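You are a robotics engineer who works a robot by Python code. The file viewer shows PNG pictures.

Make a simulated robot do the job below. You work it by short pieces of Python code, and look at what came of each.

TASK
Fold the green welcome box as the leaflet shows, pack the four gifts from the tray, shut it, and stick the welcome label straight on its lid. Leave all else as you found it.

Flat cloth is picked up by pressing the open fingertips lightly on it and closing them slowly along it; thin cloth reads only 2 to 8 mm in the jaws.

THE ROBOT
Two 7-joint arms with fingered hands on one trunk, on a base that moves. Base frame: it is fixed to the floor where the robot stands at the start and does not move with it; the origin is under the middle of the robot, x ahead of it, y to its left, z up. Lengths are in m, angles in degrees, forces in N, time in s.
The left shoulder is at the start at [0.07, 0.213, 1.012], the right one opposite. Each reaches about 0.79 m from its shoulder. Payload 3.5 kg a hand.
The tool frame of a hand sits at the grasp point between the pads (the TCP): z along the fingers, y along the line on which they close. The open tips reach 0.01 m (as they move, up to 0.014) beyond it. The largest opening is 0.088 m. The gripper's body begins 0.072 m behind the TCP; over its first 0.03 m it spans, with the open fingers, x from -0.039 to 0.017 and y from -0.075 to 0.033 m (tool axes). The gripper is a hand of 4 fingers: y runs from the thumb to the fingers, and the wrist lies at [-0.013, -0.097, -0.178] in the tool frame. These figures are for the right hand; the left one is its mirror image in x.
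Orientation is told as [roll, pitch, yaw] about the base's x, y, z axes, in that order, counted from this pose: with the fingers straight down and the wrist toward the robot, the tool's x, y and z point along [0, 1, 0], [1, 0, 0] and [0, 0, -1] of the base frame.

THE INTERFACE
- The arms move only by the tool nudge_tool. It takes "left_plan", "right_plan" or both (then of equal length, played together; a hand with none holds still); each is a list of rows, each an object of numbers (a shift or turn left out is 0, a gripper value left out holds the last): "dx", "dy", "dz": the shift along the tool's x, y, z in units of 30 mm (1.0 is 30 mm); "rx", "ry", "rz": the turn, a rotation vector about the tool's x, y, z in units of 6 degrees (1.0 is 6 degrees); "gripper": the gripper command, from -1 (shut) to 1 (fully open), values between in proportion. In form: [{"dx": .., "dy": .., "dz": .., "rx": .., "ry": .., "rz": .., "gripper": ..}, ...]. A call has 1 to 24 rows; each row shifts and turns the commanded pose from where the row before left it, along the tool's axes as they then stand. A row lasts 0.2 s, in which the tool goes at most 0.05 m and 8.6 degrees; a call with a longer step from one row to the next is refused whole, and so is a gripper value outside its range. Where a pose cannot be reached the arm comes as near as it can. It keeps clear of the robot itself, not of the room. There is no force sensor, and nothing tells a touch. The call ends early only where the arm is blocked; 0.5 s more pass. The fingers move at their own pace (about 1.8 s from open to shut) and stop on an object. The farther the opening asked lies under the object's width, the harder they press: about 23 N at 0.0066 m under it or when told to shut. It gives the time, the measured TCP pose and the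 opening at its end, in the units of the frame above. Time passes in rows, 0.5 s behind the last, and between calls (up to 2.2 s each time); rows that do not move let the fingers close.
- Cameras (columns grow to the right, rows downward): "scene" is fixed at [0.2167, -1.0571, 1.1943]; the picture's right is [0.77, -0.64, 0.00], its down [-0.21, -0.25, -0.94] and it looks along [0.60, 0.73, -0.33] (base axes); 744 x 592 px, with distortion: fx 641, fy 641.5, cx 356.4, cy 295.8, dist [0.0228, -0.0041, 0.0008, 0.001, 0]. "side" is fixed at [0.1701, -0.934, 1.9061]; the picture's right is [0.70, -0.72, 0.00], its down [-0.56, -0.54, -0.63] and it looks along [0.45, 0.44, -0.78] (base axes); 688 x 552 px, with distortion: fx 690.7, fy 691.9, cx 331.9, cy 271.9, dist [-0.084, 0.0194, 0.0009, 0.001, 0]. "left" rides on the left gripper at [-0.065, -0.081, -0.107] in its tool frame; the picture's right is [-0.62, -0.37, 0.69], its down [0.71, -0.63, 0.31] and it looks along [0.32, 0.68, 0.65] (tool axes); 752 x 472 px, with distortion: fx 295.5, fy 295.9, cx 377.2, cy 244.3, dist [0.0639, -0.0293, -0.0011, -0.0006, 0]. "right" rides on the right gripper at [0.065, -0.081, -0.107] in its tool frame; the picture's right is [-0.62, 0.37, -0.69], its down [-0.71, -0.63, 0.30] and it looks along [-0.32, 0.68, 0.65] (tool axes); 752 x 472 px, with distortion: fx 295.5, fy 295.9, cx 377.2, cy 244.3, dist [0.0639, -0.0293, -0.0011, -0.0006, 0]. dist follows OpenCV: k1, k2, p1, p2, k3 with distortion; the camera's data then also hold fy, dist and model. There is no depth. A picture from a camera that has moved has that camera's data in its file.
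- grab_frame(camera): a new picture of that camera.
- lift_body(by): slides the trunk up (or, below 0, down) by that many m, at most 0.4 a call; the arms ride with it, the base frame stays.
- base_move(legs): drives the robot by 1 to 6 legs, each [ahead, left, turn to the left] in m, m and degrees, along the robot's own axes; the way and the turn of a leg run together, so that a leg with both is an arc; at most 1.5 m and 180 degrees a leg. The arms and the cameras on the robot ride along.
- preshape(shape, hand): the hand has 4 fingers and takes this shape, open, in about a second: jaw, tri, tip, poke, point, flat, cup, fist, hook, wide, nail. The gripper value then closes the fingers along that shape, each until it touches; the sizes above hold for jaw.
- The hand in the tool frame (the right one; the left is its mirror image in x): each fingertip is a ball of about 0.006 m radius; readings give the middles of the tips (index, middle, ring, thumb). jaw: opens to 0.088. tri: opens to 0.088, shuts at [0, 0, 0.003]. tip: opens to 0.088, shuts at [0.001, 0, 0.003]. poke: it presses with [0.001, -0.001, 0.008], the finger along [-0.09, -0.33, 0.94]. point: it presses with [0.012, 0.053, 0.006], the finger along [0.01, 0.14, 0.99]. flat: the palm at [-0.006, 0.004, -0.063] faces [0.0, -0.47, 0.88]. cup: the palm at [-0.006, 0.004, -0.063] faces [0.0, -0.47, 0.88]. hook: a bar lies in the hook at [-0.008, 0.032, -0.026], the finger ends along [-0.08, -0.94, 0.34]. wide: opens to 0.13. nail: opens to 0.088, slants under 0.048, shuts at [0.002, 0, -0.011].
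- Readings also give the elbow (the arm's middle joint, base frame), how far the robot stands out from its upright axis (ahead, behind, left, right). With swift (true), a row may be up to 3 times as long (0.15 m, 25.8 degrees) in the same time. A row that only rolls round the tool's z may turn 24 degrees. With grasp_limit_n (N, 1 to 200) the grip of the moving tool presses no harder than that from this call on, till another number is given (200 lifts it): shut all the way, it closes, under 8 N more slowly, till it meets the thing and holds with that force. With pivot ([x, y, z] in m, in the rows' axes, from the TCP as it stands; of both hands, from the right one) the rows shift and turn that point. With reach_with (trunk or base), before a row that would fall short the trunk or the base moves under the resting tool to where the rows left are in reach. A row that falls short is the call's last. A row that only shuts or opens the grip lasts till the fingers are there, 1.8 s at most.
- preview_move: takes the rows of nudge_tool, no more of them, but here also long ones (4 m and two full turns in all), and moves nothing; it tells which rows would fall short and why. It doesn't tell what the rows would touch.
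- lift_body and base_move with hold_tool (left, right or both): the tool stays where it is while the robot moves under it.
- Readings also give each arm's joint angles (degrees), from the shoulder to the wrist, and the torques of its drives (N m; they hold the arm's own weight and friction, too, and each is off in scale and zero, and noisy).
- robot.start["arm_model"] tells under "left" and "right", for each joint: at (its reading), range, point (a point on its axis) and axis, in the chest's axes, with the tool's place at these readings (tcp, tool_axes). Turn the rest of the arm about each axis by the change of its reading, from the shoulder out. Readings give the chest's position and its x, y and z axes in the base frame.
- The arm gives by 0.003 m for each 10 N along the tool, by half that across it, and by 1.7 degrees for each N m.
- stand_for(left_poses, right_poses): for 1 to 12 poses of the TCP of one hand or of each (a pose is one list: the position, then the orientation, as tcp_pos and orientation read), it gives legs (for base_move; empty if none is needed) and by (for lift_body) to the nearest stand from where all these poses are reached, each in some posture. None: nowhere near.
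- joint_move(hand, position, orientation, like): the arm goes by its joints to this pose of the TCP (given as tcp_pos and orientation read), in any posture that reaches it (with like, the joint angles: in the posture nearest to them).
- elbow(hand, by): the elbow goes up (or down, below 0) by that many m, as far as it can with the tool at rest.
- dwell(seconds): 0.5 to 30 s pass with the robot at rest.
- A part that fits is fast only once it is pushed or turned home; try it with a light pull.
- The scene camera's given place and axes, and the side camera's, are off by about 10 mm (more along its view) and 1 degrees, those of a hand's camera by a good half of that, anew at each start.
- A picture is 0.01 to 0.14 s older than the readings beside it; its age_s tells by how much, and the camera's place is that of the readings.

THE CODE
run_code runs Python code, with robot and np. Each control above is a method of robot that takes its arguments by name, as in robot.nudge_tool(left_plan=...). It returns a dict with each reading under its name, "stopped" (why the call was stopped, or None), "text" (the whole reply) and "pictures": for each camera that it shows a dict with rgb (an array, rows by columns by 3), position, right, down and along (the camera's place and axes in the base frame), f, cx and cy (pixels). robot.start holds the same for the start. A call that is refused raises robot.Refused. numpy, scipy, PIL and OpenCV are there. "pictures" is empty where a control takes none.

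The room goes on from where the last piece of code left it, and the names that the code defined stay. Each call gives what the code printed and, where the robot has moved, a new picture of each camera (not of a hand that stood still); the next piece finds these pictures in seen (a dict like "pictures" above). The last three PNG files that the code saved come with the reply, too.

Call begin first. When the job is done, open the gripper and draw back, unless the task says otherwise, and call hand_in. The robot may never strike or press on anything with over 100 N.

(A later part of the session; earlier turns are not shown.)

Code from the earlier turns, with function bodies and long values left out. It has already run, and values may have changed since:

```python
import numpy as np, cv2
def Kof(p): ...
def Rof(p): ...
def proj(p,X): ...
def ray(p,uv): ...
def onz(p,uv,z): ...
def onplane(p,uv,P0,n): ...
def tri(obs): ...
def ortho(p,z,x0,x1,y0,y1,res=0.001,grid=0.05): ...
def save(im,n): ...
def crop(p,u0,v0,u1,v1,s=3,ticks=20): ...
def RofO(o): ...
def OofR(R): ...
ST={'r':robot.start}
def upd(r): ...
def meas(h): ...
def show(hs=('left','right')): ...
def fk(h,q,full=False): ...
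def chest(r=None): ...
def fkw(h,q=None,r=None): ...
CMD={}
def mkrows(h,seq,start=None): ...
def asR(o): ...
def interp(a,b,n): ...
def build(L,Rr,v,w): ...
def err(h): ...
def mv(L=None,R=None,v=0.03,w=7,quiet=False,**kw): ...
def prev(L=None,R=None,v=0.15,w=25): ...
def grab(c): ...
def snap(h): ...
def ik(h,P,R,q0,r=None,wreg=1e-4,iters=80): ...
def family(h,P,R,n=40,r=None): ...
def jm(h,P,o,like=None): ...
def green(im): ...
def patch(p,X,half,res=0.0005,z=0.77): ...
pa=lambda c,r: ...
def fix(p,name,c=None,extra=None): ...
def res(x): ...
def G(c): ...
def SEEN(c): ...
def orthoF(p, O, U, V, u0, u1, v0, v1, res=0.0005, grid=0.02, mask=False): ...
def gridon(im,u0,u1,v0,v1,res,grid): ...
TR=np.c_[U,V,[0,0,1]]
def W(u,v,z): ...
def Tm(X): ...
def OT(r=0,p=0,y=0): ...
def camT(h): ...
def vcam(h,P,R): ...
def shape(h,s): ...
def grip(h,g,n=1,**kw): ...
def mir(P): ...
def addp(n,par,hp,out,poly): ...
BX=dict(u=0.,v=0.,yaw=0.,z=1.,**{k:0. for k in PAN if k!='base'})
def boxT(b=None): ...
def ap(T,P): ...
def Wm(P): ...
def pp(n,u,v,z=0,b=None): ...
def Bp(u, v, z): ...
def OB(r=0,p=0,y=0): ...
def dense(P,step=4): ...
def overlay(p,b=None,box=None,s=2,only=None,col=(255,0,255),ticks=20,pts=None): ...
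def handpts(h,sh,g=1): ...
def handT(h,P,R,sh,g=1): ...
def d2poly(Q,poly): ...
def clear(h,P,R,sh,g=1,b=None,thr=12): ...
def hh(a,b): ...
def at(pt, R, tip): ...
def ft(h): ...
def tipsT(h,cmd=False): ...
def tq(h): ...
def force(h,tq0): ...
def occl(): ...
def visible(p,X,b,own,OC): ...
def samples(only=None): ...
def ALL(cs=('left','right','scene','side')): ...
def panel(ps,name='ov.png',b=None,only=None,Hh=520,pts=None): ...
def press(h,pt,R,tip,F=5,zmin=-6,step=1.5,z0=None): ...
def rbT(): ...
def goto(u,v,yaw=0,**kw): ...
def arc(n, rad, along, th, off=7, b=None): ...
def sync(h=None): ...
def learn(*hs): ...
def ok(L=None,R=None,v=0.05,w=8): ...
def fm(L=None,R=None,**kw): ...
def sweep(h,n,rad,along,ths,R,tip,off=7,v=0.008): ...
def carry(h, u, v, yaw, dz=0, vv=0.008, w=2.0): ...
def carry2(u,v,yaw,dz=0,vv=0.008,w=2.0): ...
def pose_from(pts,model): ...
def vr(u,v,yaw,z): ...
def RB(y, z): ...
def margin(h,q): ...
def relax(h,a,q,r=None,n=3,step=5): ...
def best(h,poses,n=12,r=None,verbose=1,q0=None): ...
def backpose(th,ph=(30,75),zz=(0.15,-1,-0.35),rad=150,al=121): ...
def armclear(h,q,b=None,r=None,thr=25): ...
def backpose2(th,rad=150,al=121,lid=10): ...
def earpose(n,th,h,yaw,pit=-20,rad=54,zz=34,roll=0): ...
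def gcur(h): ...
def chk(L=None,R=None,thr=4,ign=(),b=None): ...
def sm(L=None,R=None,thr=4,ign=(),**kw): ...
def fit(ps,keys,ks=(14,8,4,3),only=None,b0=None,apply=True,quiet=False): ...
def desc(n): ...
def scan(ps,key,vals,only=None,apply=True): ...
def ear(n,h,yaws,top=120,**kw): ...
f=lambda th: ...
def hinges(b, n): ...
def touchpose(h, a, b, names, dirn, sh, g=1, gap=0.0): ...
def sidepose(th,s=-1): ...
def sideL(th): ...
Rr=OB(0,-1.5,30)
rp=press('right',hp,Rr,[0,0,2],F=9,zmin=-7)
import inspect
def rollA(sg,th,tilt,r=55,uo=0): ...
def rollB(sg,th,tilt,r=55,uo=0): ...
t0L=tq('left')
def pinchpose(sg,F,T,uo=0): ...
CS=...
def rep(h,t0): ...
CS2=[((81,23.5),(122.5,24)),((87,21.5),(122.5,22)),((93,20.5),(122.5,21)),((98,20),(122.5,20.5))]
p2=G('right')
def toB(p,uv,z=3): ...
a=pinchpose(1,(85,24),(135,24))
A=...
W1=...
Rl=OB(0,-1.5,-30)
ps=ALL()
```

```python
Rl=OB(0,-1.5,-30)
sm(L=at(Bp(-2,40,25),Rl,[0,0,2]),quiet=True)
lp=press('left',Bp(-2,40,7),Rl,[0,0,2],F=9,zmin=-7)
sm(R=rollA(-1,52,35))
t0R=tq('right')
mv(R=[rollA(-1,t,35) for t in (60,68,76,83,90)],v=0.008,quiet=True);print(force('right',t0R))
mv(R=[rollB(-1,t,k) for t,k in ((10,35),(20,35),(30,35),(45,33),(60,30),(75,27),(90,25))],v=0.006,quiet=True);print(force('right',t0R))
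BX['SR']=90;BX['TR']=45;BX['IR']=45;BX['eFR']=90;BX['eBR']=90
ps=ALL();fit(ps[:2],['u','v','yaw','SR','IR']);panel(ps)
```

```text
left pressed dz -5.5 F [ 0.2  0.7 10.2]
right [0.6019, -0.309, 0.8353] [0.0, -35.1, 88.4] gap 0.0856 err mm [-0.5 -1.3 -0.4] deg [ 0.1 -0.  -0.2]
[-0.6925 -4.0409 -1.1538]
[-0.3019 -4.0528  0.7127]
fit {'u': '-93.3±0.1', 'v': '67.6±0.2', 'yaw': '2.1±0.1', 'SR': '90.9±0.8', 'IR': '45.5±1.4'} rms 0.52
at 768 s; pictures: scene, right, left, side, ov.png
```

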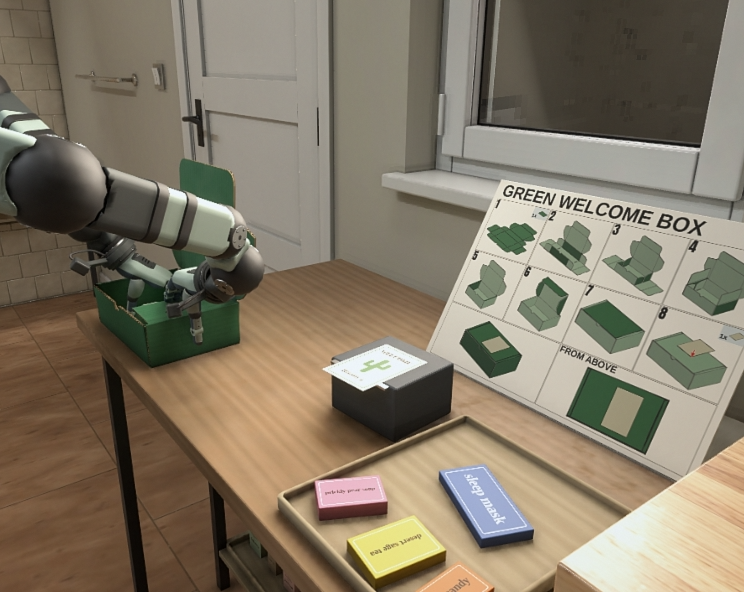

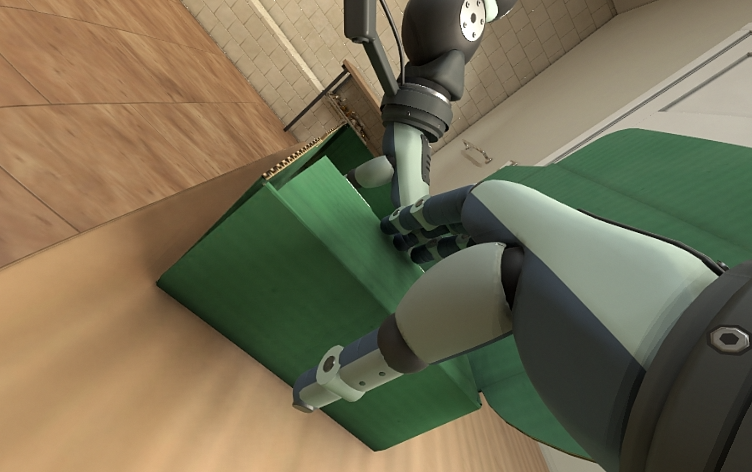

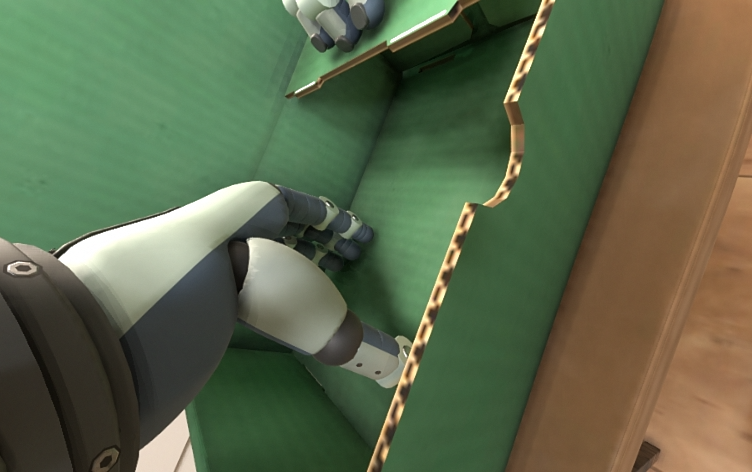

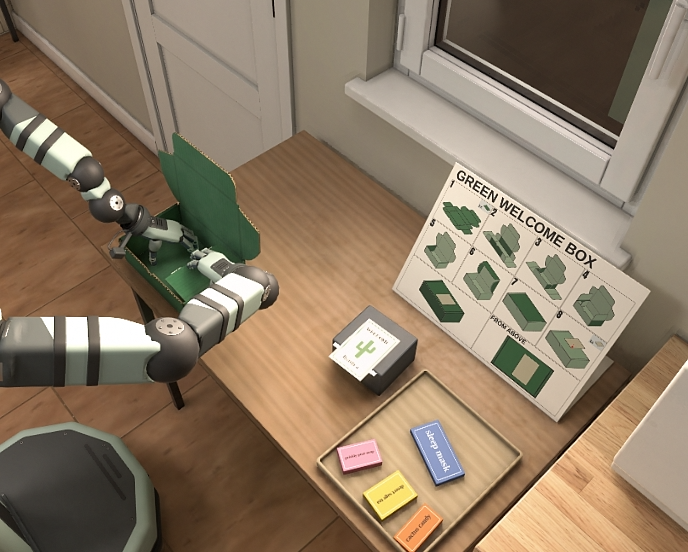

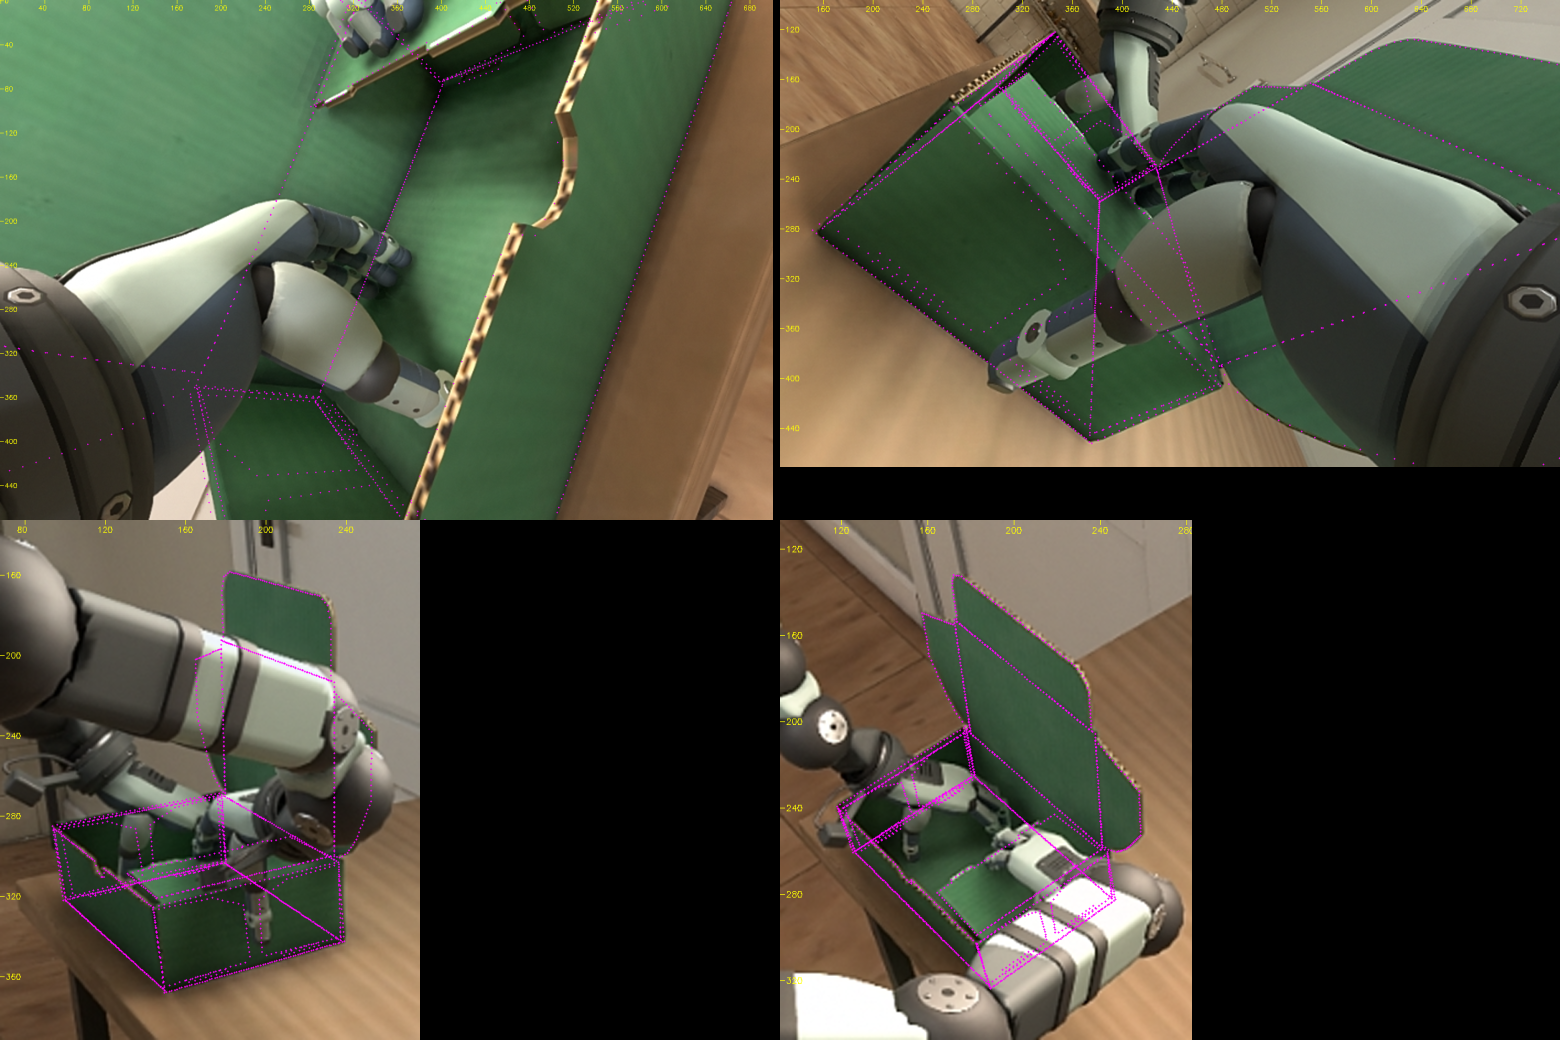

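```python
for c in CS:
    a=pinchpose(-1,*c);mv(R=[a,a],v=0.006,quiet=True,grasp_limit_n=30);rep('right',t0R)
for c in [((81,24.5),(122.5,25)),((87,23),(122,23.5)),((93,23),(121.5,23.5))]:
    a=pinchpose(-1,*c);mv(R=[a,a],v=0.004,quiet=True);rep('right',t0R)
p1=G('left')
a=pinchpose(-1,(99,24),(119.5,24));mv(R=[(a[0],a[1],-1.0)]*5,v=0.002,quiet=True);rep('right',t0R)
upd(robot.dwell(seconds=2));rep('right',t0R)
BX['TR']=90;BX['IR']=90
ps=ALL();panel(ps)
save(np.vstack([crop(p1,280,0,580,130,s=4),crop(ps[0],280,0,580,130,s=4)]),'h.png')
```

```text
gap 0.0775 tips [[-12.1, -53.7, 71.4], [2.6, -54.2, 70.6], [15.6, -55.0, 74.1], [-7.0, -136.5, 37.1]] [-1.9 -4.1  1. ]
gap 0.0661 tips [[-11.6, -55.3, 63.2], [2.5, -54.6, 64.1], [17.1, -54.4, 68.4], [-5.7, -121.8, 41.2]] [-0.9 -4.1  0.2]
gap 0.0581 tips [[-13.2, -56.7, 57.4], [2.2, -58.2, 57.3], [15.3, -59.2, 60.1], [-7.3, -122.5, 42.4]] [-1.  -5.2  1.6]
gap 0.0534 tips [[-12.3, -59.0, 50.1], [1.9, -60.1, 50.2], [16.8, -63.5, 52.4], [-6.5, -121.1, 40.5]] [-0.7 -5.4  1.7]
gap 0.0456 tips [[-13.7, -63.4, 41.5], [-0.5, -65.0, 43.3], [14.2, -69.3, 45.9], [-9.2, -122.6, 37.5]] [-1.6 -5.5  2.5]
gap 0.0457 tips [[-11.7, -63.0, 39.1], [1.6, -63.9, 39.3], [16.3, -68.0, 42.2], [-6.9, -121.8, 37.0]] [-0.7 -2.5  1.2]
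gap 0.0393 tips [[-10.7, -70.9, 31.2], [3.3, -69.7, 31.6], [17.3, -72.4, 35.5], [-5.8, -121.6, 31.7]] [-0.6 -4.7  1.1]
gap 0.0331 tips [[-10.9, -76.8, 28.2], [3.4, -76.0, 28.7], [17.6, -78.4, 32.2], [-6.0, -120.5, 29.3]] [-1.  -5.8  2.1]
gap 0.0258 tips [[-10.7, -87.7, 27.5], [2.6, -86.2, 27.5], [17.2, -85.6, 29.2], [-6.1, -119.9, 28.8]] [-0.3 -9.2  3. ]
gap 0.0248 tips [[-11.6, -87.3, 25.8], [2.6, -86.7, 27.1], [17.6, -87.8, 28.7], [-6.3, -120.4, 26.7]] [-1.3 -6.2  5.1]
gap 0.021 tips [[-10.6, -90.7, 26.2], [3.1, -89.1, 26.4], [16.4, -89.7, 28.3], [-6.2, -119.8, 27.3]] [-0.9 -4.5  6.1]
gap 0.0204 tips [[-9.9, -89.7, 24.9], [3.9, -89.5, 26.5], [17.1, -90.1, 28.4], [-5.0, -119.8, 26.5]] [-0.7 -2.8  5.1]
gap 0.0205 tips [[-10.6, -90.9, 26.7], [4.0, -90.0, 26.1], [17.1, -90.2, 28.3], [-5.0, -119.9, 26.4]] [-0.5 -2.7  4.7]
at 781 s; pictures: scene, right, side, ov.png, h.png
```

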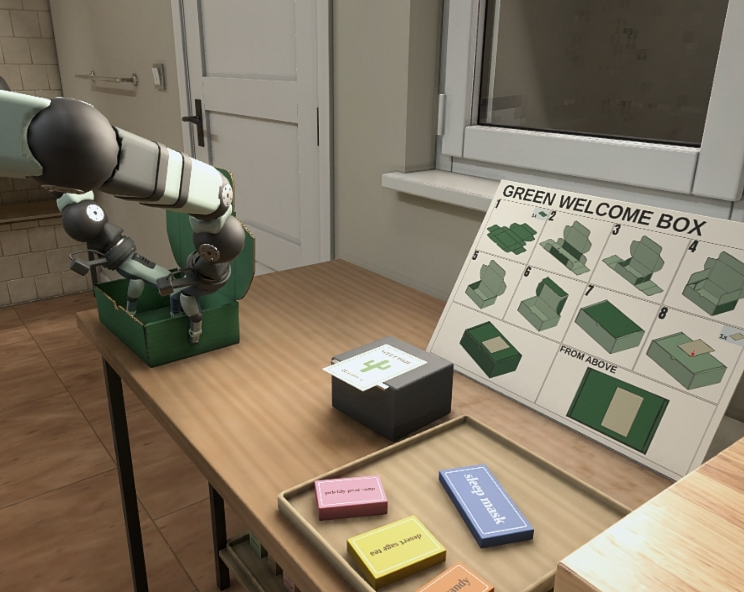

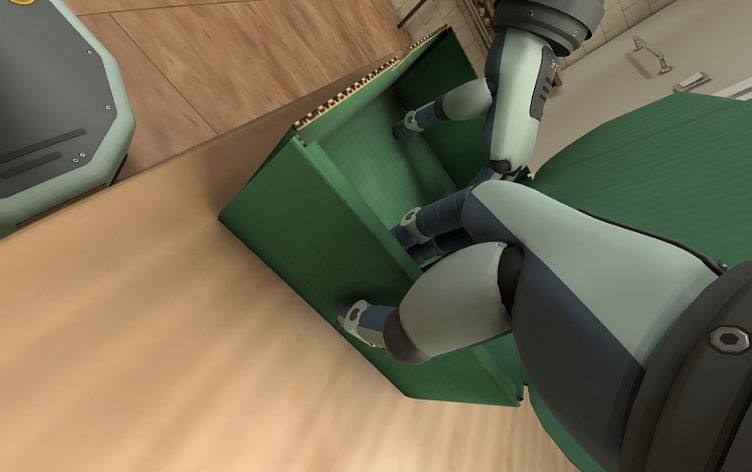

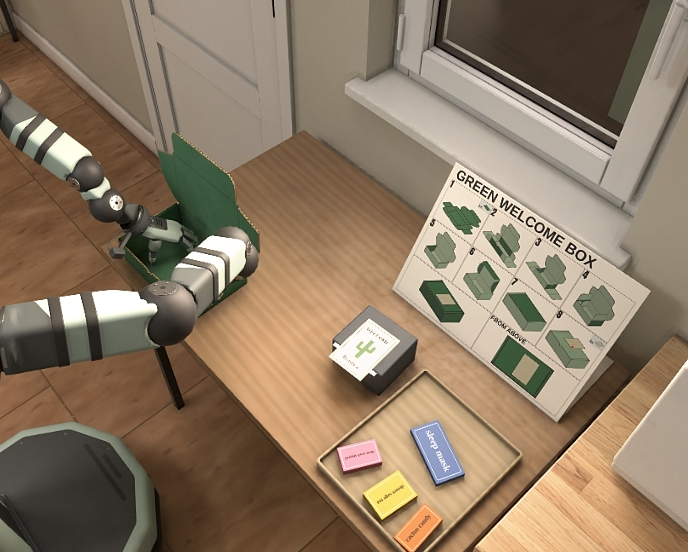

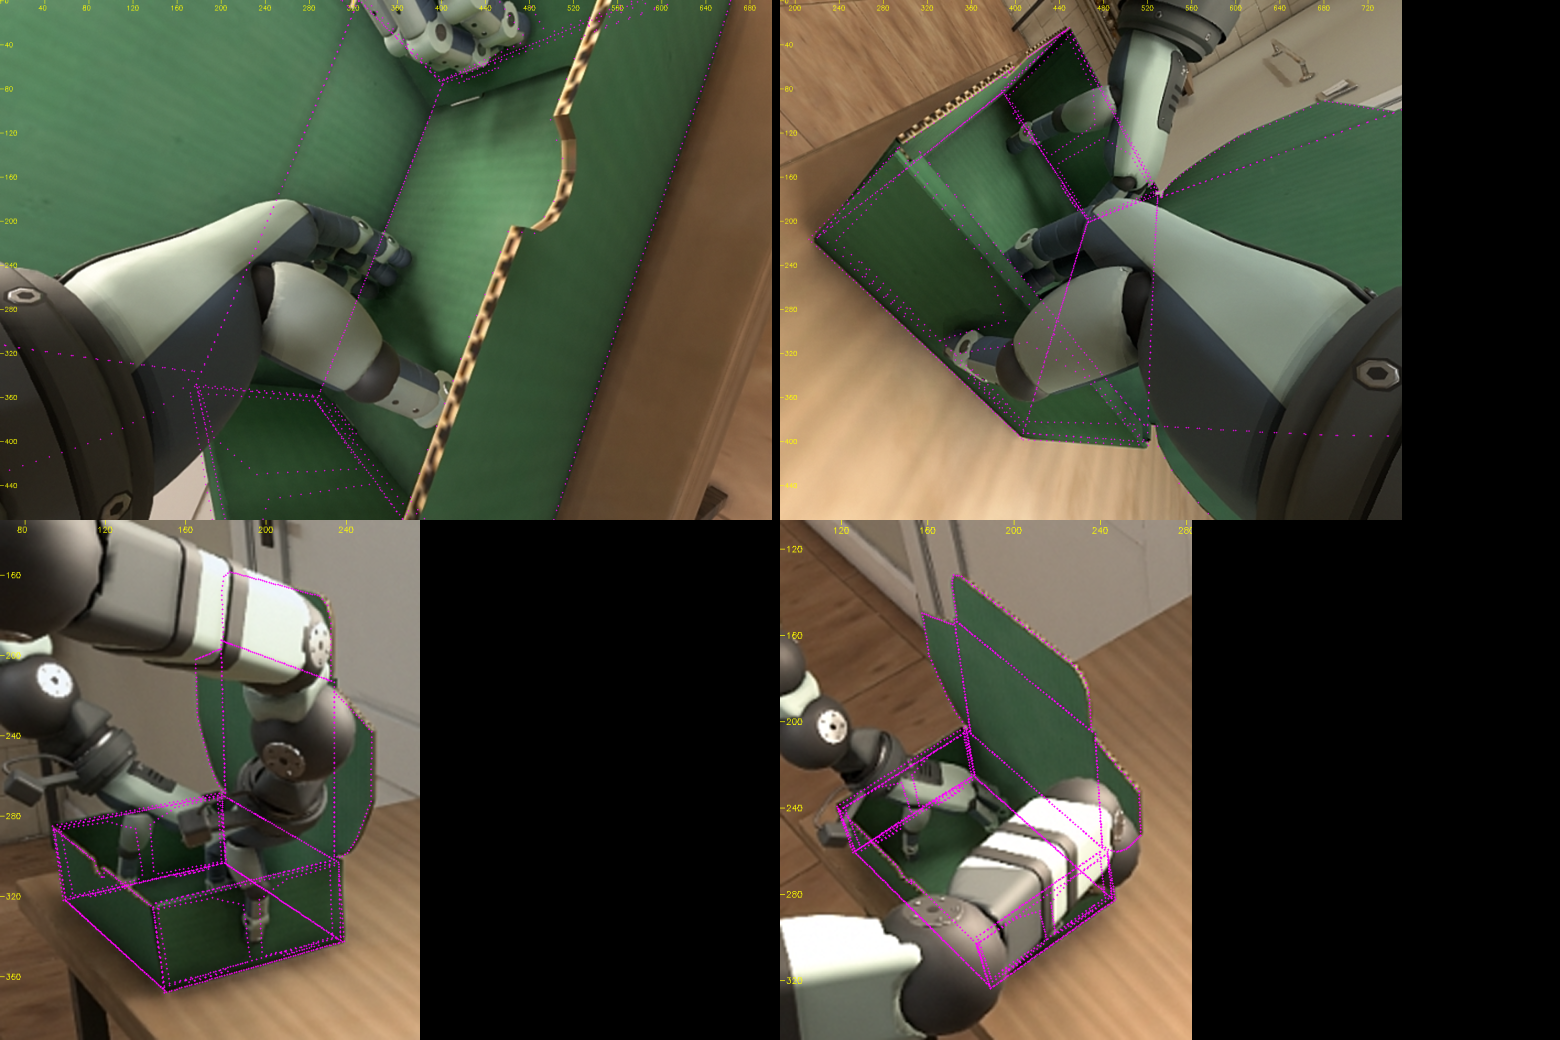

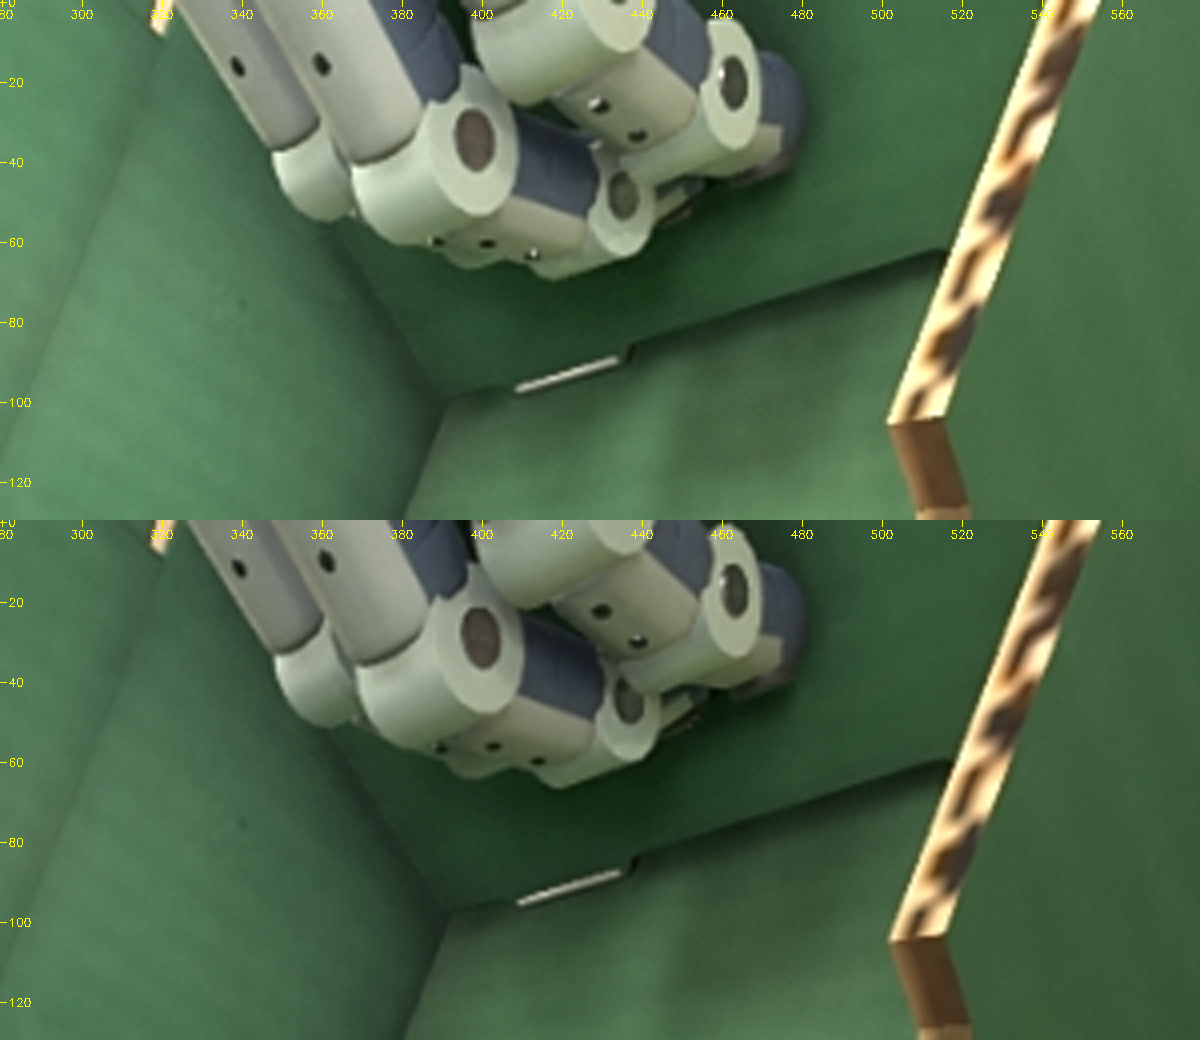

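```python
P,R=CMD['right']
d=TR@(RB(BX['yaw'],0)[:3,:3] if False else np.eye(3))@np.array([0,-2.5,3])/1000
mv(R=[(P+d,R,-1.0)]*4,v=0.002,quiet=True,grasp_limit_n=40);rep('right',t0R)
upd(robot.dwell(seconds=2));rep('right',t0R)
p2=G('left')
save(np.vstack([crop(ps[0],280,0,580,130,s=4),crop(p2,280,0,580,130,s=4)]),'h.png')
```

```text
gap 0.0179 tips [[-11.7, -94.9, 24.9], [2.8, -94.9, 27.1], [16.5, -95.2, 28.0], [-6.1, -120.3, 27.2]] [ 0.6 -0.2 -1.4]
gap 0.0128 tips [[-10.1, -102.3, 26.1], [2.1, -101.9, 27.1], [15.7, -100.3, 29.9], [-7.0, -120.8, 27.5]] [-1.8 -3.8 -2.5]
at 785 s; pictures: scene, right, side, h.png
```

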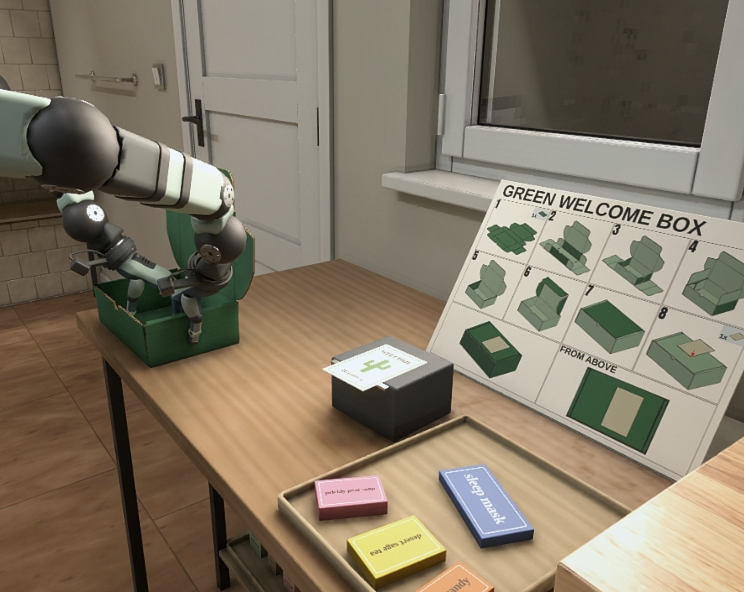

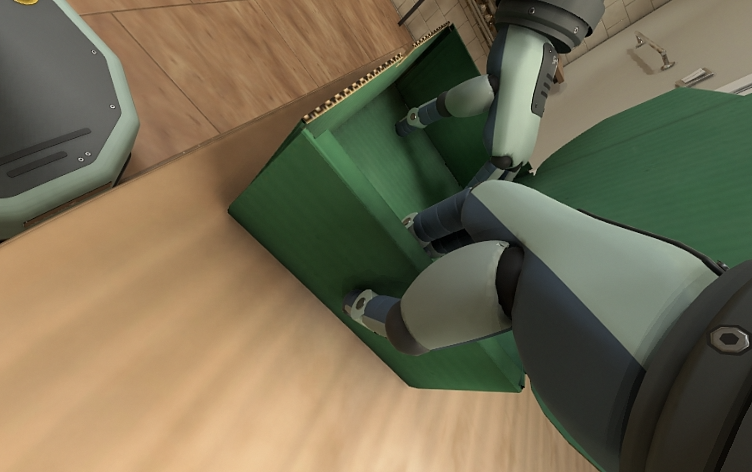

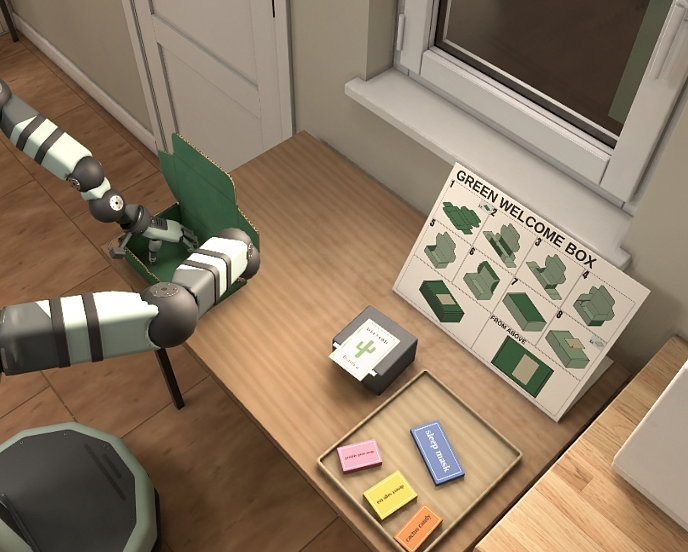

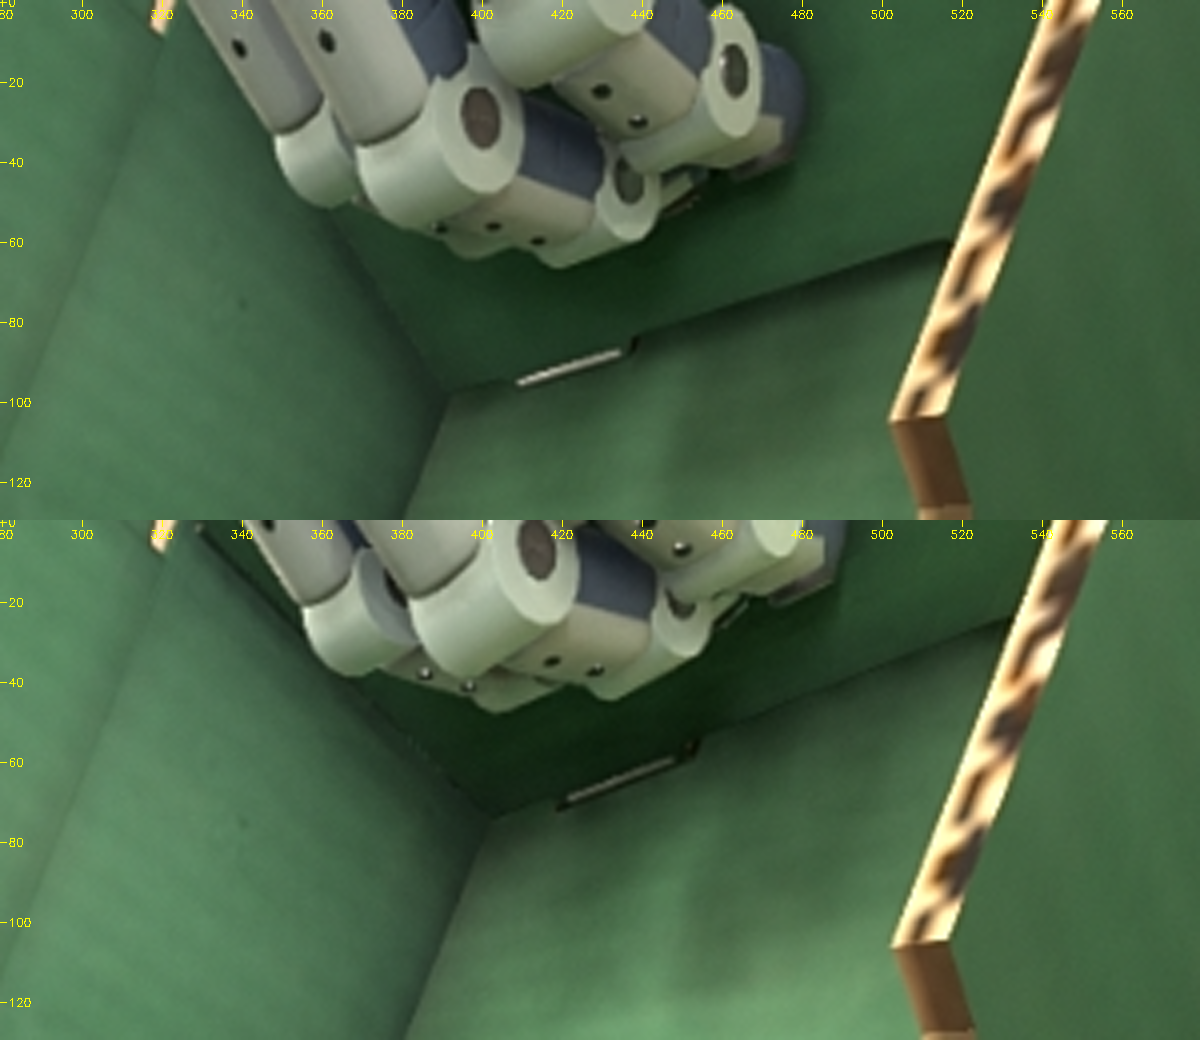

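```python
P,R=CMD['right']
mv(R=[(P+TR@np.array([0,-2,-3.5])/1000,R,-1.0)]*2,v=0.002,quiet=True);rep('right',t0R)
mv(L=at(lp+[0,0,25],Rl,[0,0,2]),v=0.012,quiet=True)
sm(L=[at(Bp(-2,40,110),Rl,[0,0,2]),at(Bp(-30,110,130),OB(0,-1.5,-45),[0,0,2])],quiet=True)
print([l for l in ST['r']['text'].split('\n') if 'stands' in l])
```

```text
gap 0.0106 tips [[-11.3, -103.5, 26.5], [0.4, -102.9, 26.9], [16.4, -102.8, 29.4], [-7.4, -120.4, 27.7]] [-0.3 -4.   3.1]
['stands out: [0.596, 0.265, 0.466, 0.402]']
at 789 s; pictures: scene, left, side
```

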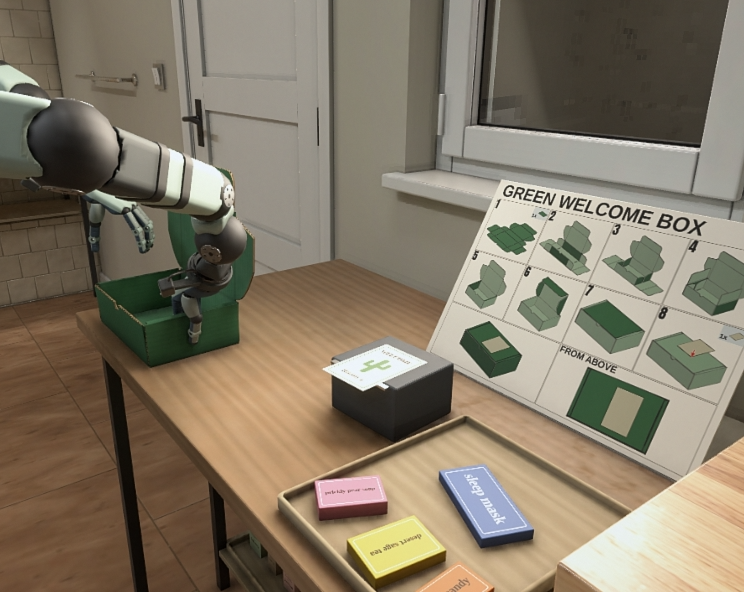

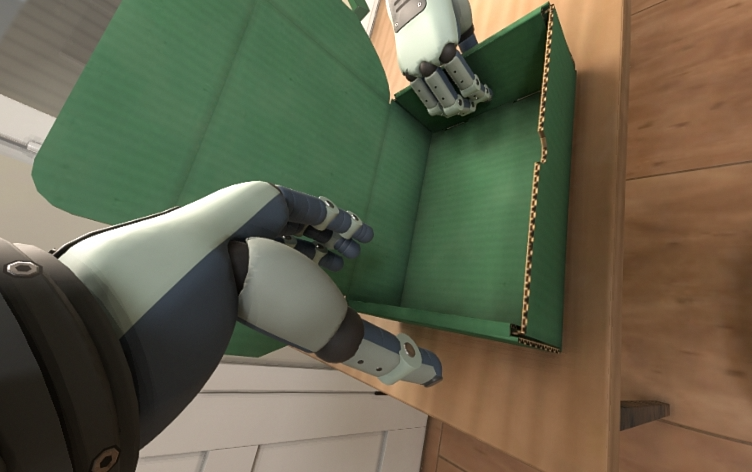

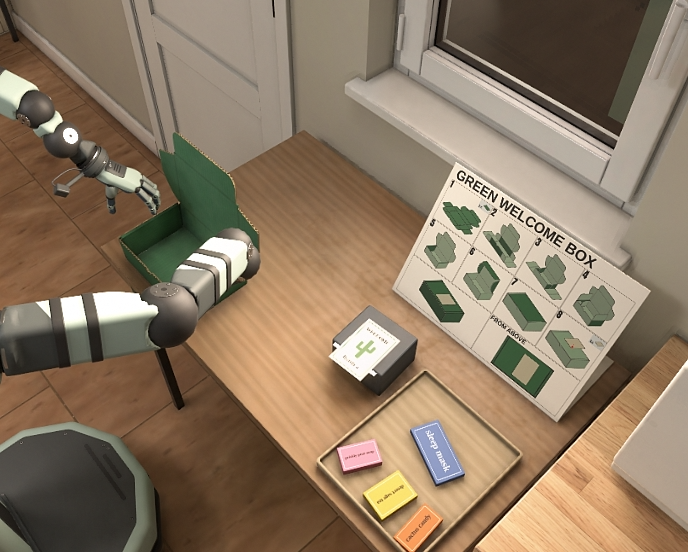

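```python
carry('right',-36,18,0,dz=2.5)
P,R=CMD['right'];mv(R=(P+[0,0,-0.0015],R),quiet=True)
grip('right',0.0,n=3)
mv(R=at(Bp(0,-110,120),OB(0,0,90),[-6,0,2]),v=0.02)
upd(robot.dwell(seconds=1))
ps=ALL();BX['F']=89;BX['B']=88
fit(ps[:2],['u','v','yaw','F','B','lid','SR','SL']);panel(ps)
```

```text
right [0.6619, -0.2282, 0.7923] [0.2, -0.3, 87.3] gap 0.0095 err mm [2.5 2.9 0.6] deg [0.3 0.2 0.6]
right [0.6591, -0.2278, 0.8846] [0.2, 0.0, 87.1] gap 0.0429 err mm [-0.7 -0.4 -0.2] deg [0.  0.2 0.4]
fit {'u': '-30.0±0.2', 'v': '21.3±0.2', 'yaw': '-7.5±0.1', 'F': '96.1±0.2', 'B': '96.3±0.5', 'lid': '-12.8±0.6', 'SR': '84.6±0.3', 'SL': '85.4±0.3'} rms 0.77
at 798 s; pictures: scene, right, side, ov.png
```

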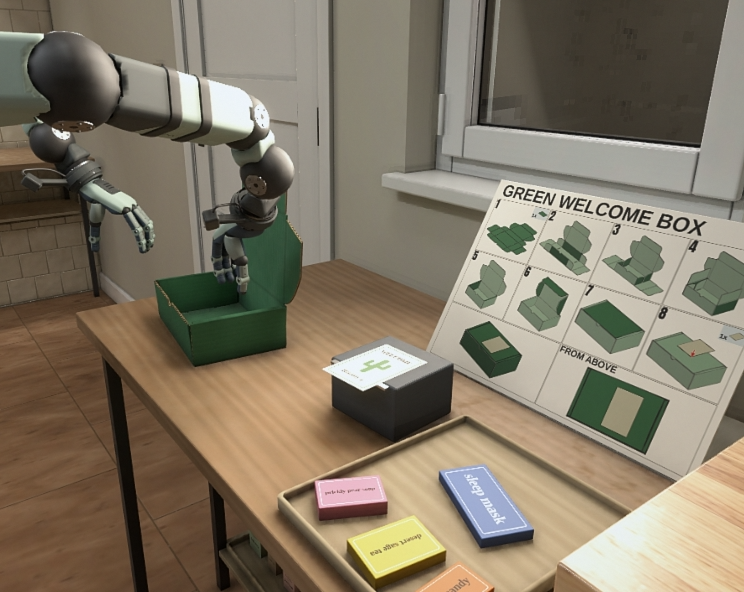

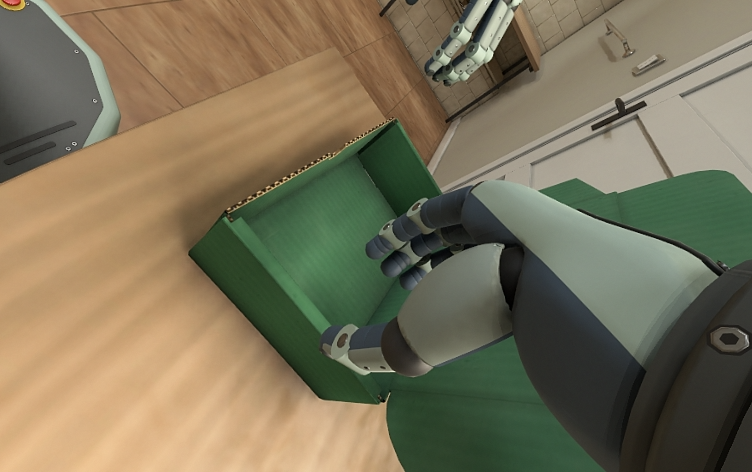

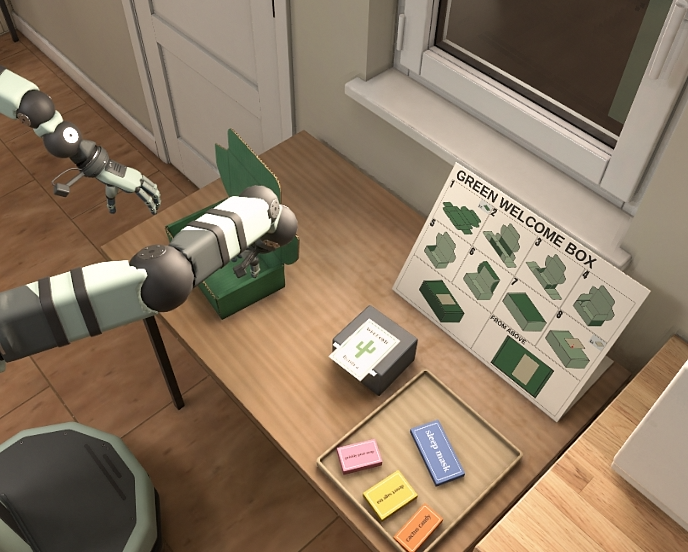

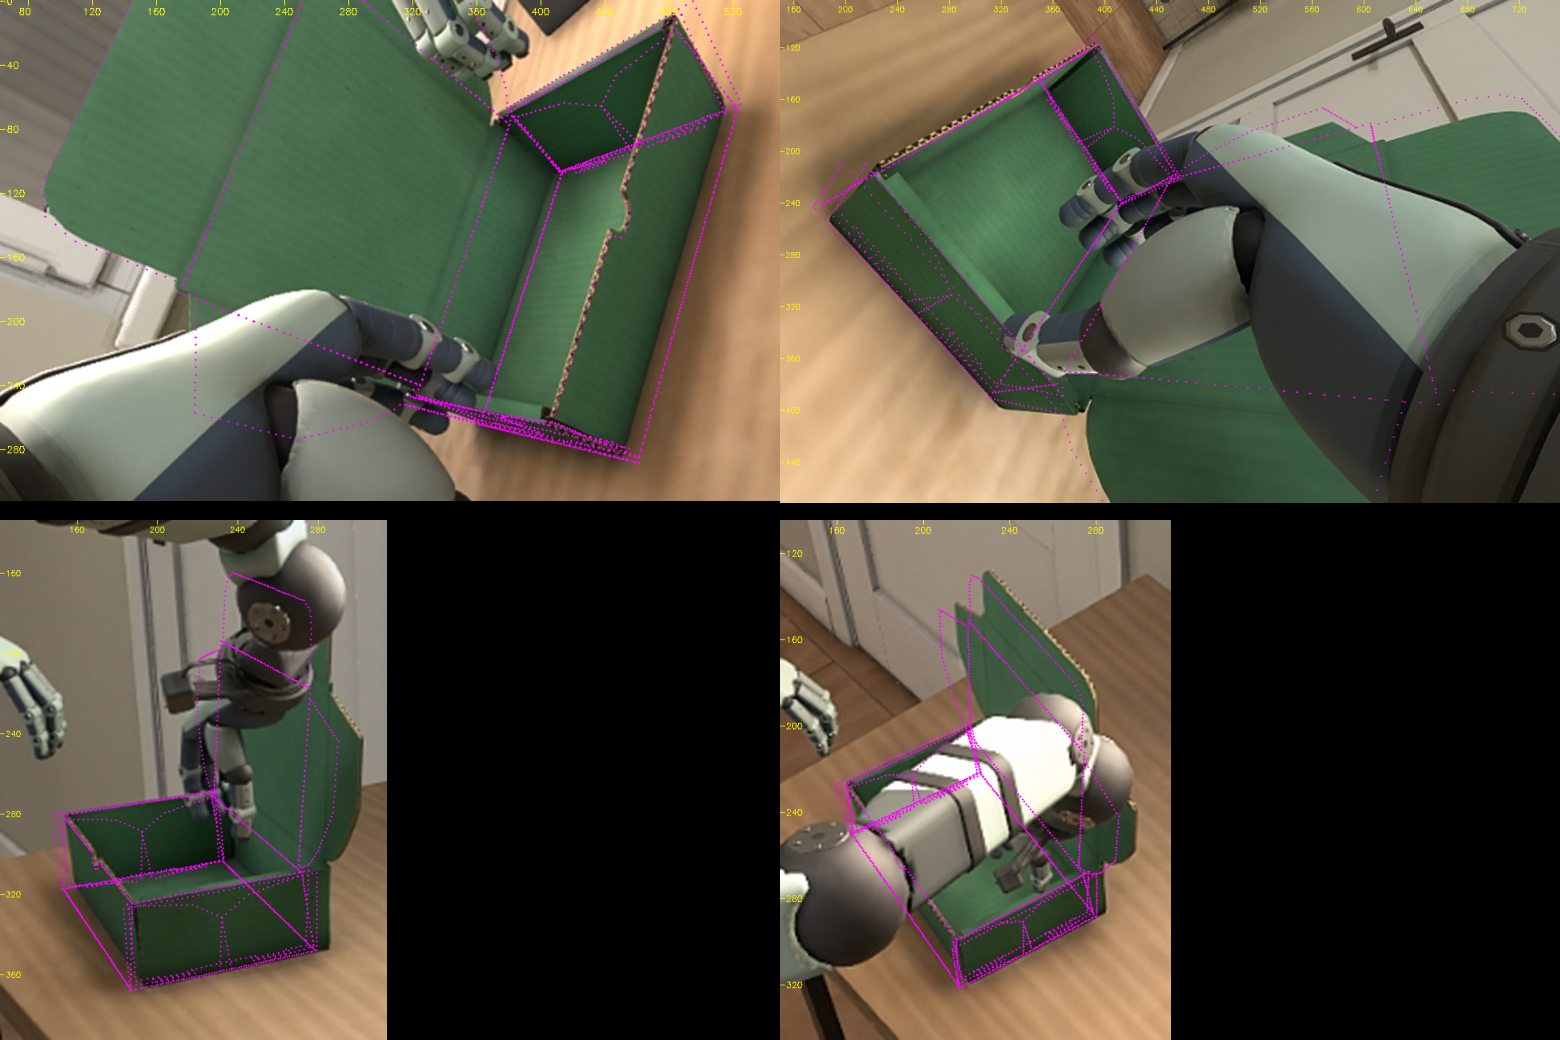

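```python
BX.update(F=89,B=88.5,SL=90,SR=90,lid=-2,u=-22,v=22,yaw=-7.5)
scan(ps,'u',np.arange(-35,-10,1.),apply=True)
fit(ps,['u','v','yaw']);fit(ps[:2],['u','v','yaw']);fit(ps[:2],['u','v','yaw','F','B','lid']);panel(ps)
```

```text
Traceback (most recent call last):
  File "code89", line 2, in <module>
    scan(ps,'u',np.arange(-35,-10,1.),apply=True)
    ~~~~^^^^^^^^^^^^^^^^^^^^^^^^^^^^^^^^^^^^^^^^^
  File "code54", line 15, in scan
    lab=p['lab'];uv=proj(p,Wm(X));t=proj(p,Wm(X2))-uv;t/=np.linalg.norm(t,axis=1,keepdims=True)+1e-9;nn=np.c_[-t[:,1],t[:,0]];H,Wd=lab.shape[:2]
                           ~~^^^
  File "code17", line 27, in Wm
    def Wm(P): return TO+np.array(P,float)@TR.T/1000
                         ~~~~~~~~~~~~~~~~~^~~~~
ValueError: matmul: Input operand 1 has a mismatch in its core dimension 0, with gufunc signature (n?,k),(k,m?)->(n?,m?) (size 3 is different from 0)
at 798 s; pictures: none, as the robot has not moved
```

```python
fit(ps,['u','v','yaw']);fit(ps[:2],['u','v','yaw']);fit(ps[:2],['u','v','yaw','F','B','lid']);panel(ps)
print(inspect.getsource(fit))
```

```text
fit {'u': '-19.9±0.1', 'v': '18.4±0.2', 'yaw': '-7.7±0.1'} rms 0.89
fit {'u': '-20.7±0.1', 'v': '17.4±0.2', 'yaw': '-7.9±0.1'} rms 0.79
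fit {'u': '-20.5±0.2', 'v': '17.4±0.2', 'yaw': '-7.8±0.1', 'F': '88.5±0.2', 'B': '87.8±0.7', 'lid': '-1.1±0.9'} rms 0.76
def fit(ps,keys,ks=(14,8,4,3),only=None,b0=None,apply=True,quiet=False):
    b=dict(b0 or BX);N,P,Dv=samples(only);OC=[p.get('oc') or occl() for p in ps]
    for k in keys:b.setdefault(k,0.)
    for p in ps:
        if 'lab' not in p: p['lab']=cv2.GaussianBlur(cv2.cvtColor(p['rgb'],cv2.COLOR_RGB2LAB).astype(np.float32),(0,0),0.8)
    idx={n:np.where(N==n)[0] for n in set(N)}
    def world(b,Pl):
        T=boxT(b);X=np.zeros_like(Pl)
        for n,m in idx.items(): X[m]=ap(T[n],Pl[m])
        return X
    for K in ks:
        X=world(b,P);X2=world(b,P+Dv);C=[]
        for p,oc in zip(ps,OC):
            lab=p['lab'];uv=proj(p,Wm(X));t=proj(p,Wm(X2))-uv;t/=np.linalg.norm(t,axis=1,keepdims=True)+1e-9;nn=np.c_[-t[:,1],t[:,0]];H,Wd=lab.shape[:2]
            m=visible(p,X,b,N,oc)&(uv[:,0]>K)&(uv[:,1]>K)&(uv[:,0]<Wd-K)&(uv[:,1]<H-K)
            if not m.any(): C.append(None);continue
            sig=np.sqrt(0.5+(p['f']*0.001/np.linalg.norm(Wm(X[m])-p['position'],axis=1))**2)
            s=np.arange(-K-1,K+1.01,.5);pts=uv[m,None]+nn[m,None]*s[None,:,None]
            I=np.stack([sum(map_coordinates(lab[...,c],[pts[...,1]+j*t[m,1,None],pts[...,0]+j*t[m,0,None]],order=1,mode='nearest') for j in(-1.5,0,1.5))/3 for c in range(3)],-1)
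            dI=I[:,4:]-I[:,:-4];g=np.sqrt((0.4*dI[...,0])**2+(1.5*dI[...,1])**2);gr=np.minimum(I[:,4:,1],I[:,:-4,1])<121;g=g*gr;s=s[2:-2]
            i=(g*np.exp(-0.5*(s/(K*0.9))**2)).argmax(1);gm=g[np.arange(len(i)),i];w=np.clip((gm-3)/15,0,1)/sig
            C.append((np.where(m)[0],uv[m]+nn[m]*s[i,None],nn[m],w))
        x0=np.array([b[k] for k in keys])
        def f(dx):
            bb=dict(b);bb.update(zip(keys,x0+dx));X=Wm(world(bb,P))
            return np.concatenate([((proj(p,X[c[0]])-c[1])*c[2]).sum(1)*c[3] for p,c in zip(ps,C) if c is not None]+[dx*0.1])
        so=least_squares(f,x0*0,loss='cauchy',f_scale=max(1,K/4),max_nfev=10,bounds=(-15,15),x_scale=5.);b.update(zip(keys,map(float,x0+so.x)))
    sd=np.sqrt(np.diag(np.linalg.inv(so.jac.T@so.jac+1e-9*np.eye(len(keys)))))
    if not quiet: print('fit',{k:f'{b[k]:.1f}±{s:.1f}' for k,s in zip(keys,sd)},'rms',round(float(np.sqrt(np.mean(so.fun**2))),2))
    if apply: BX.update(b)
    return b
at 798 s; pictures: ov.png
```

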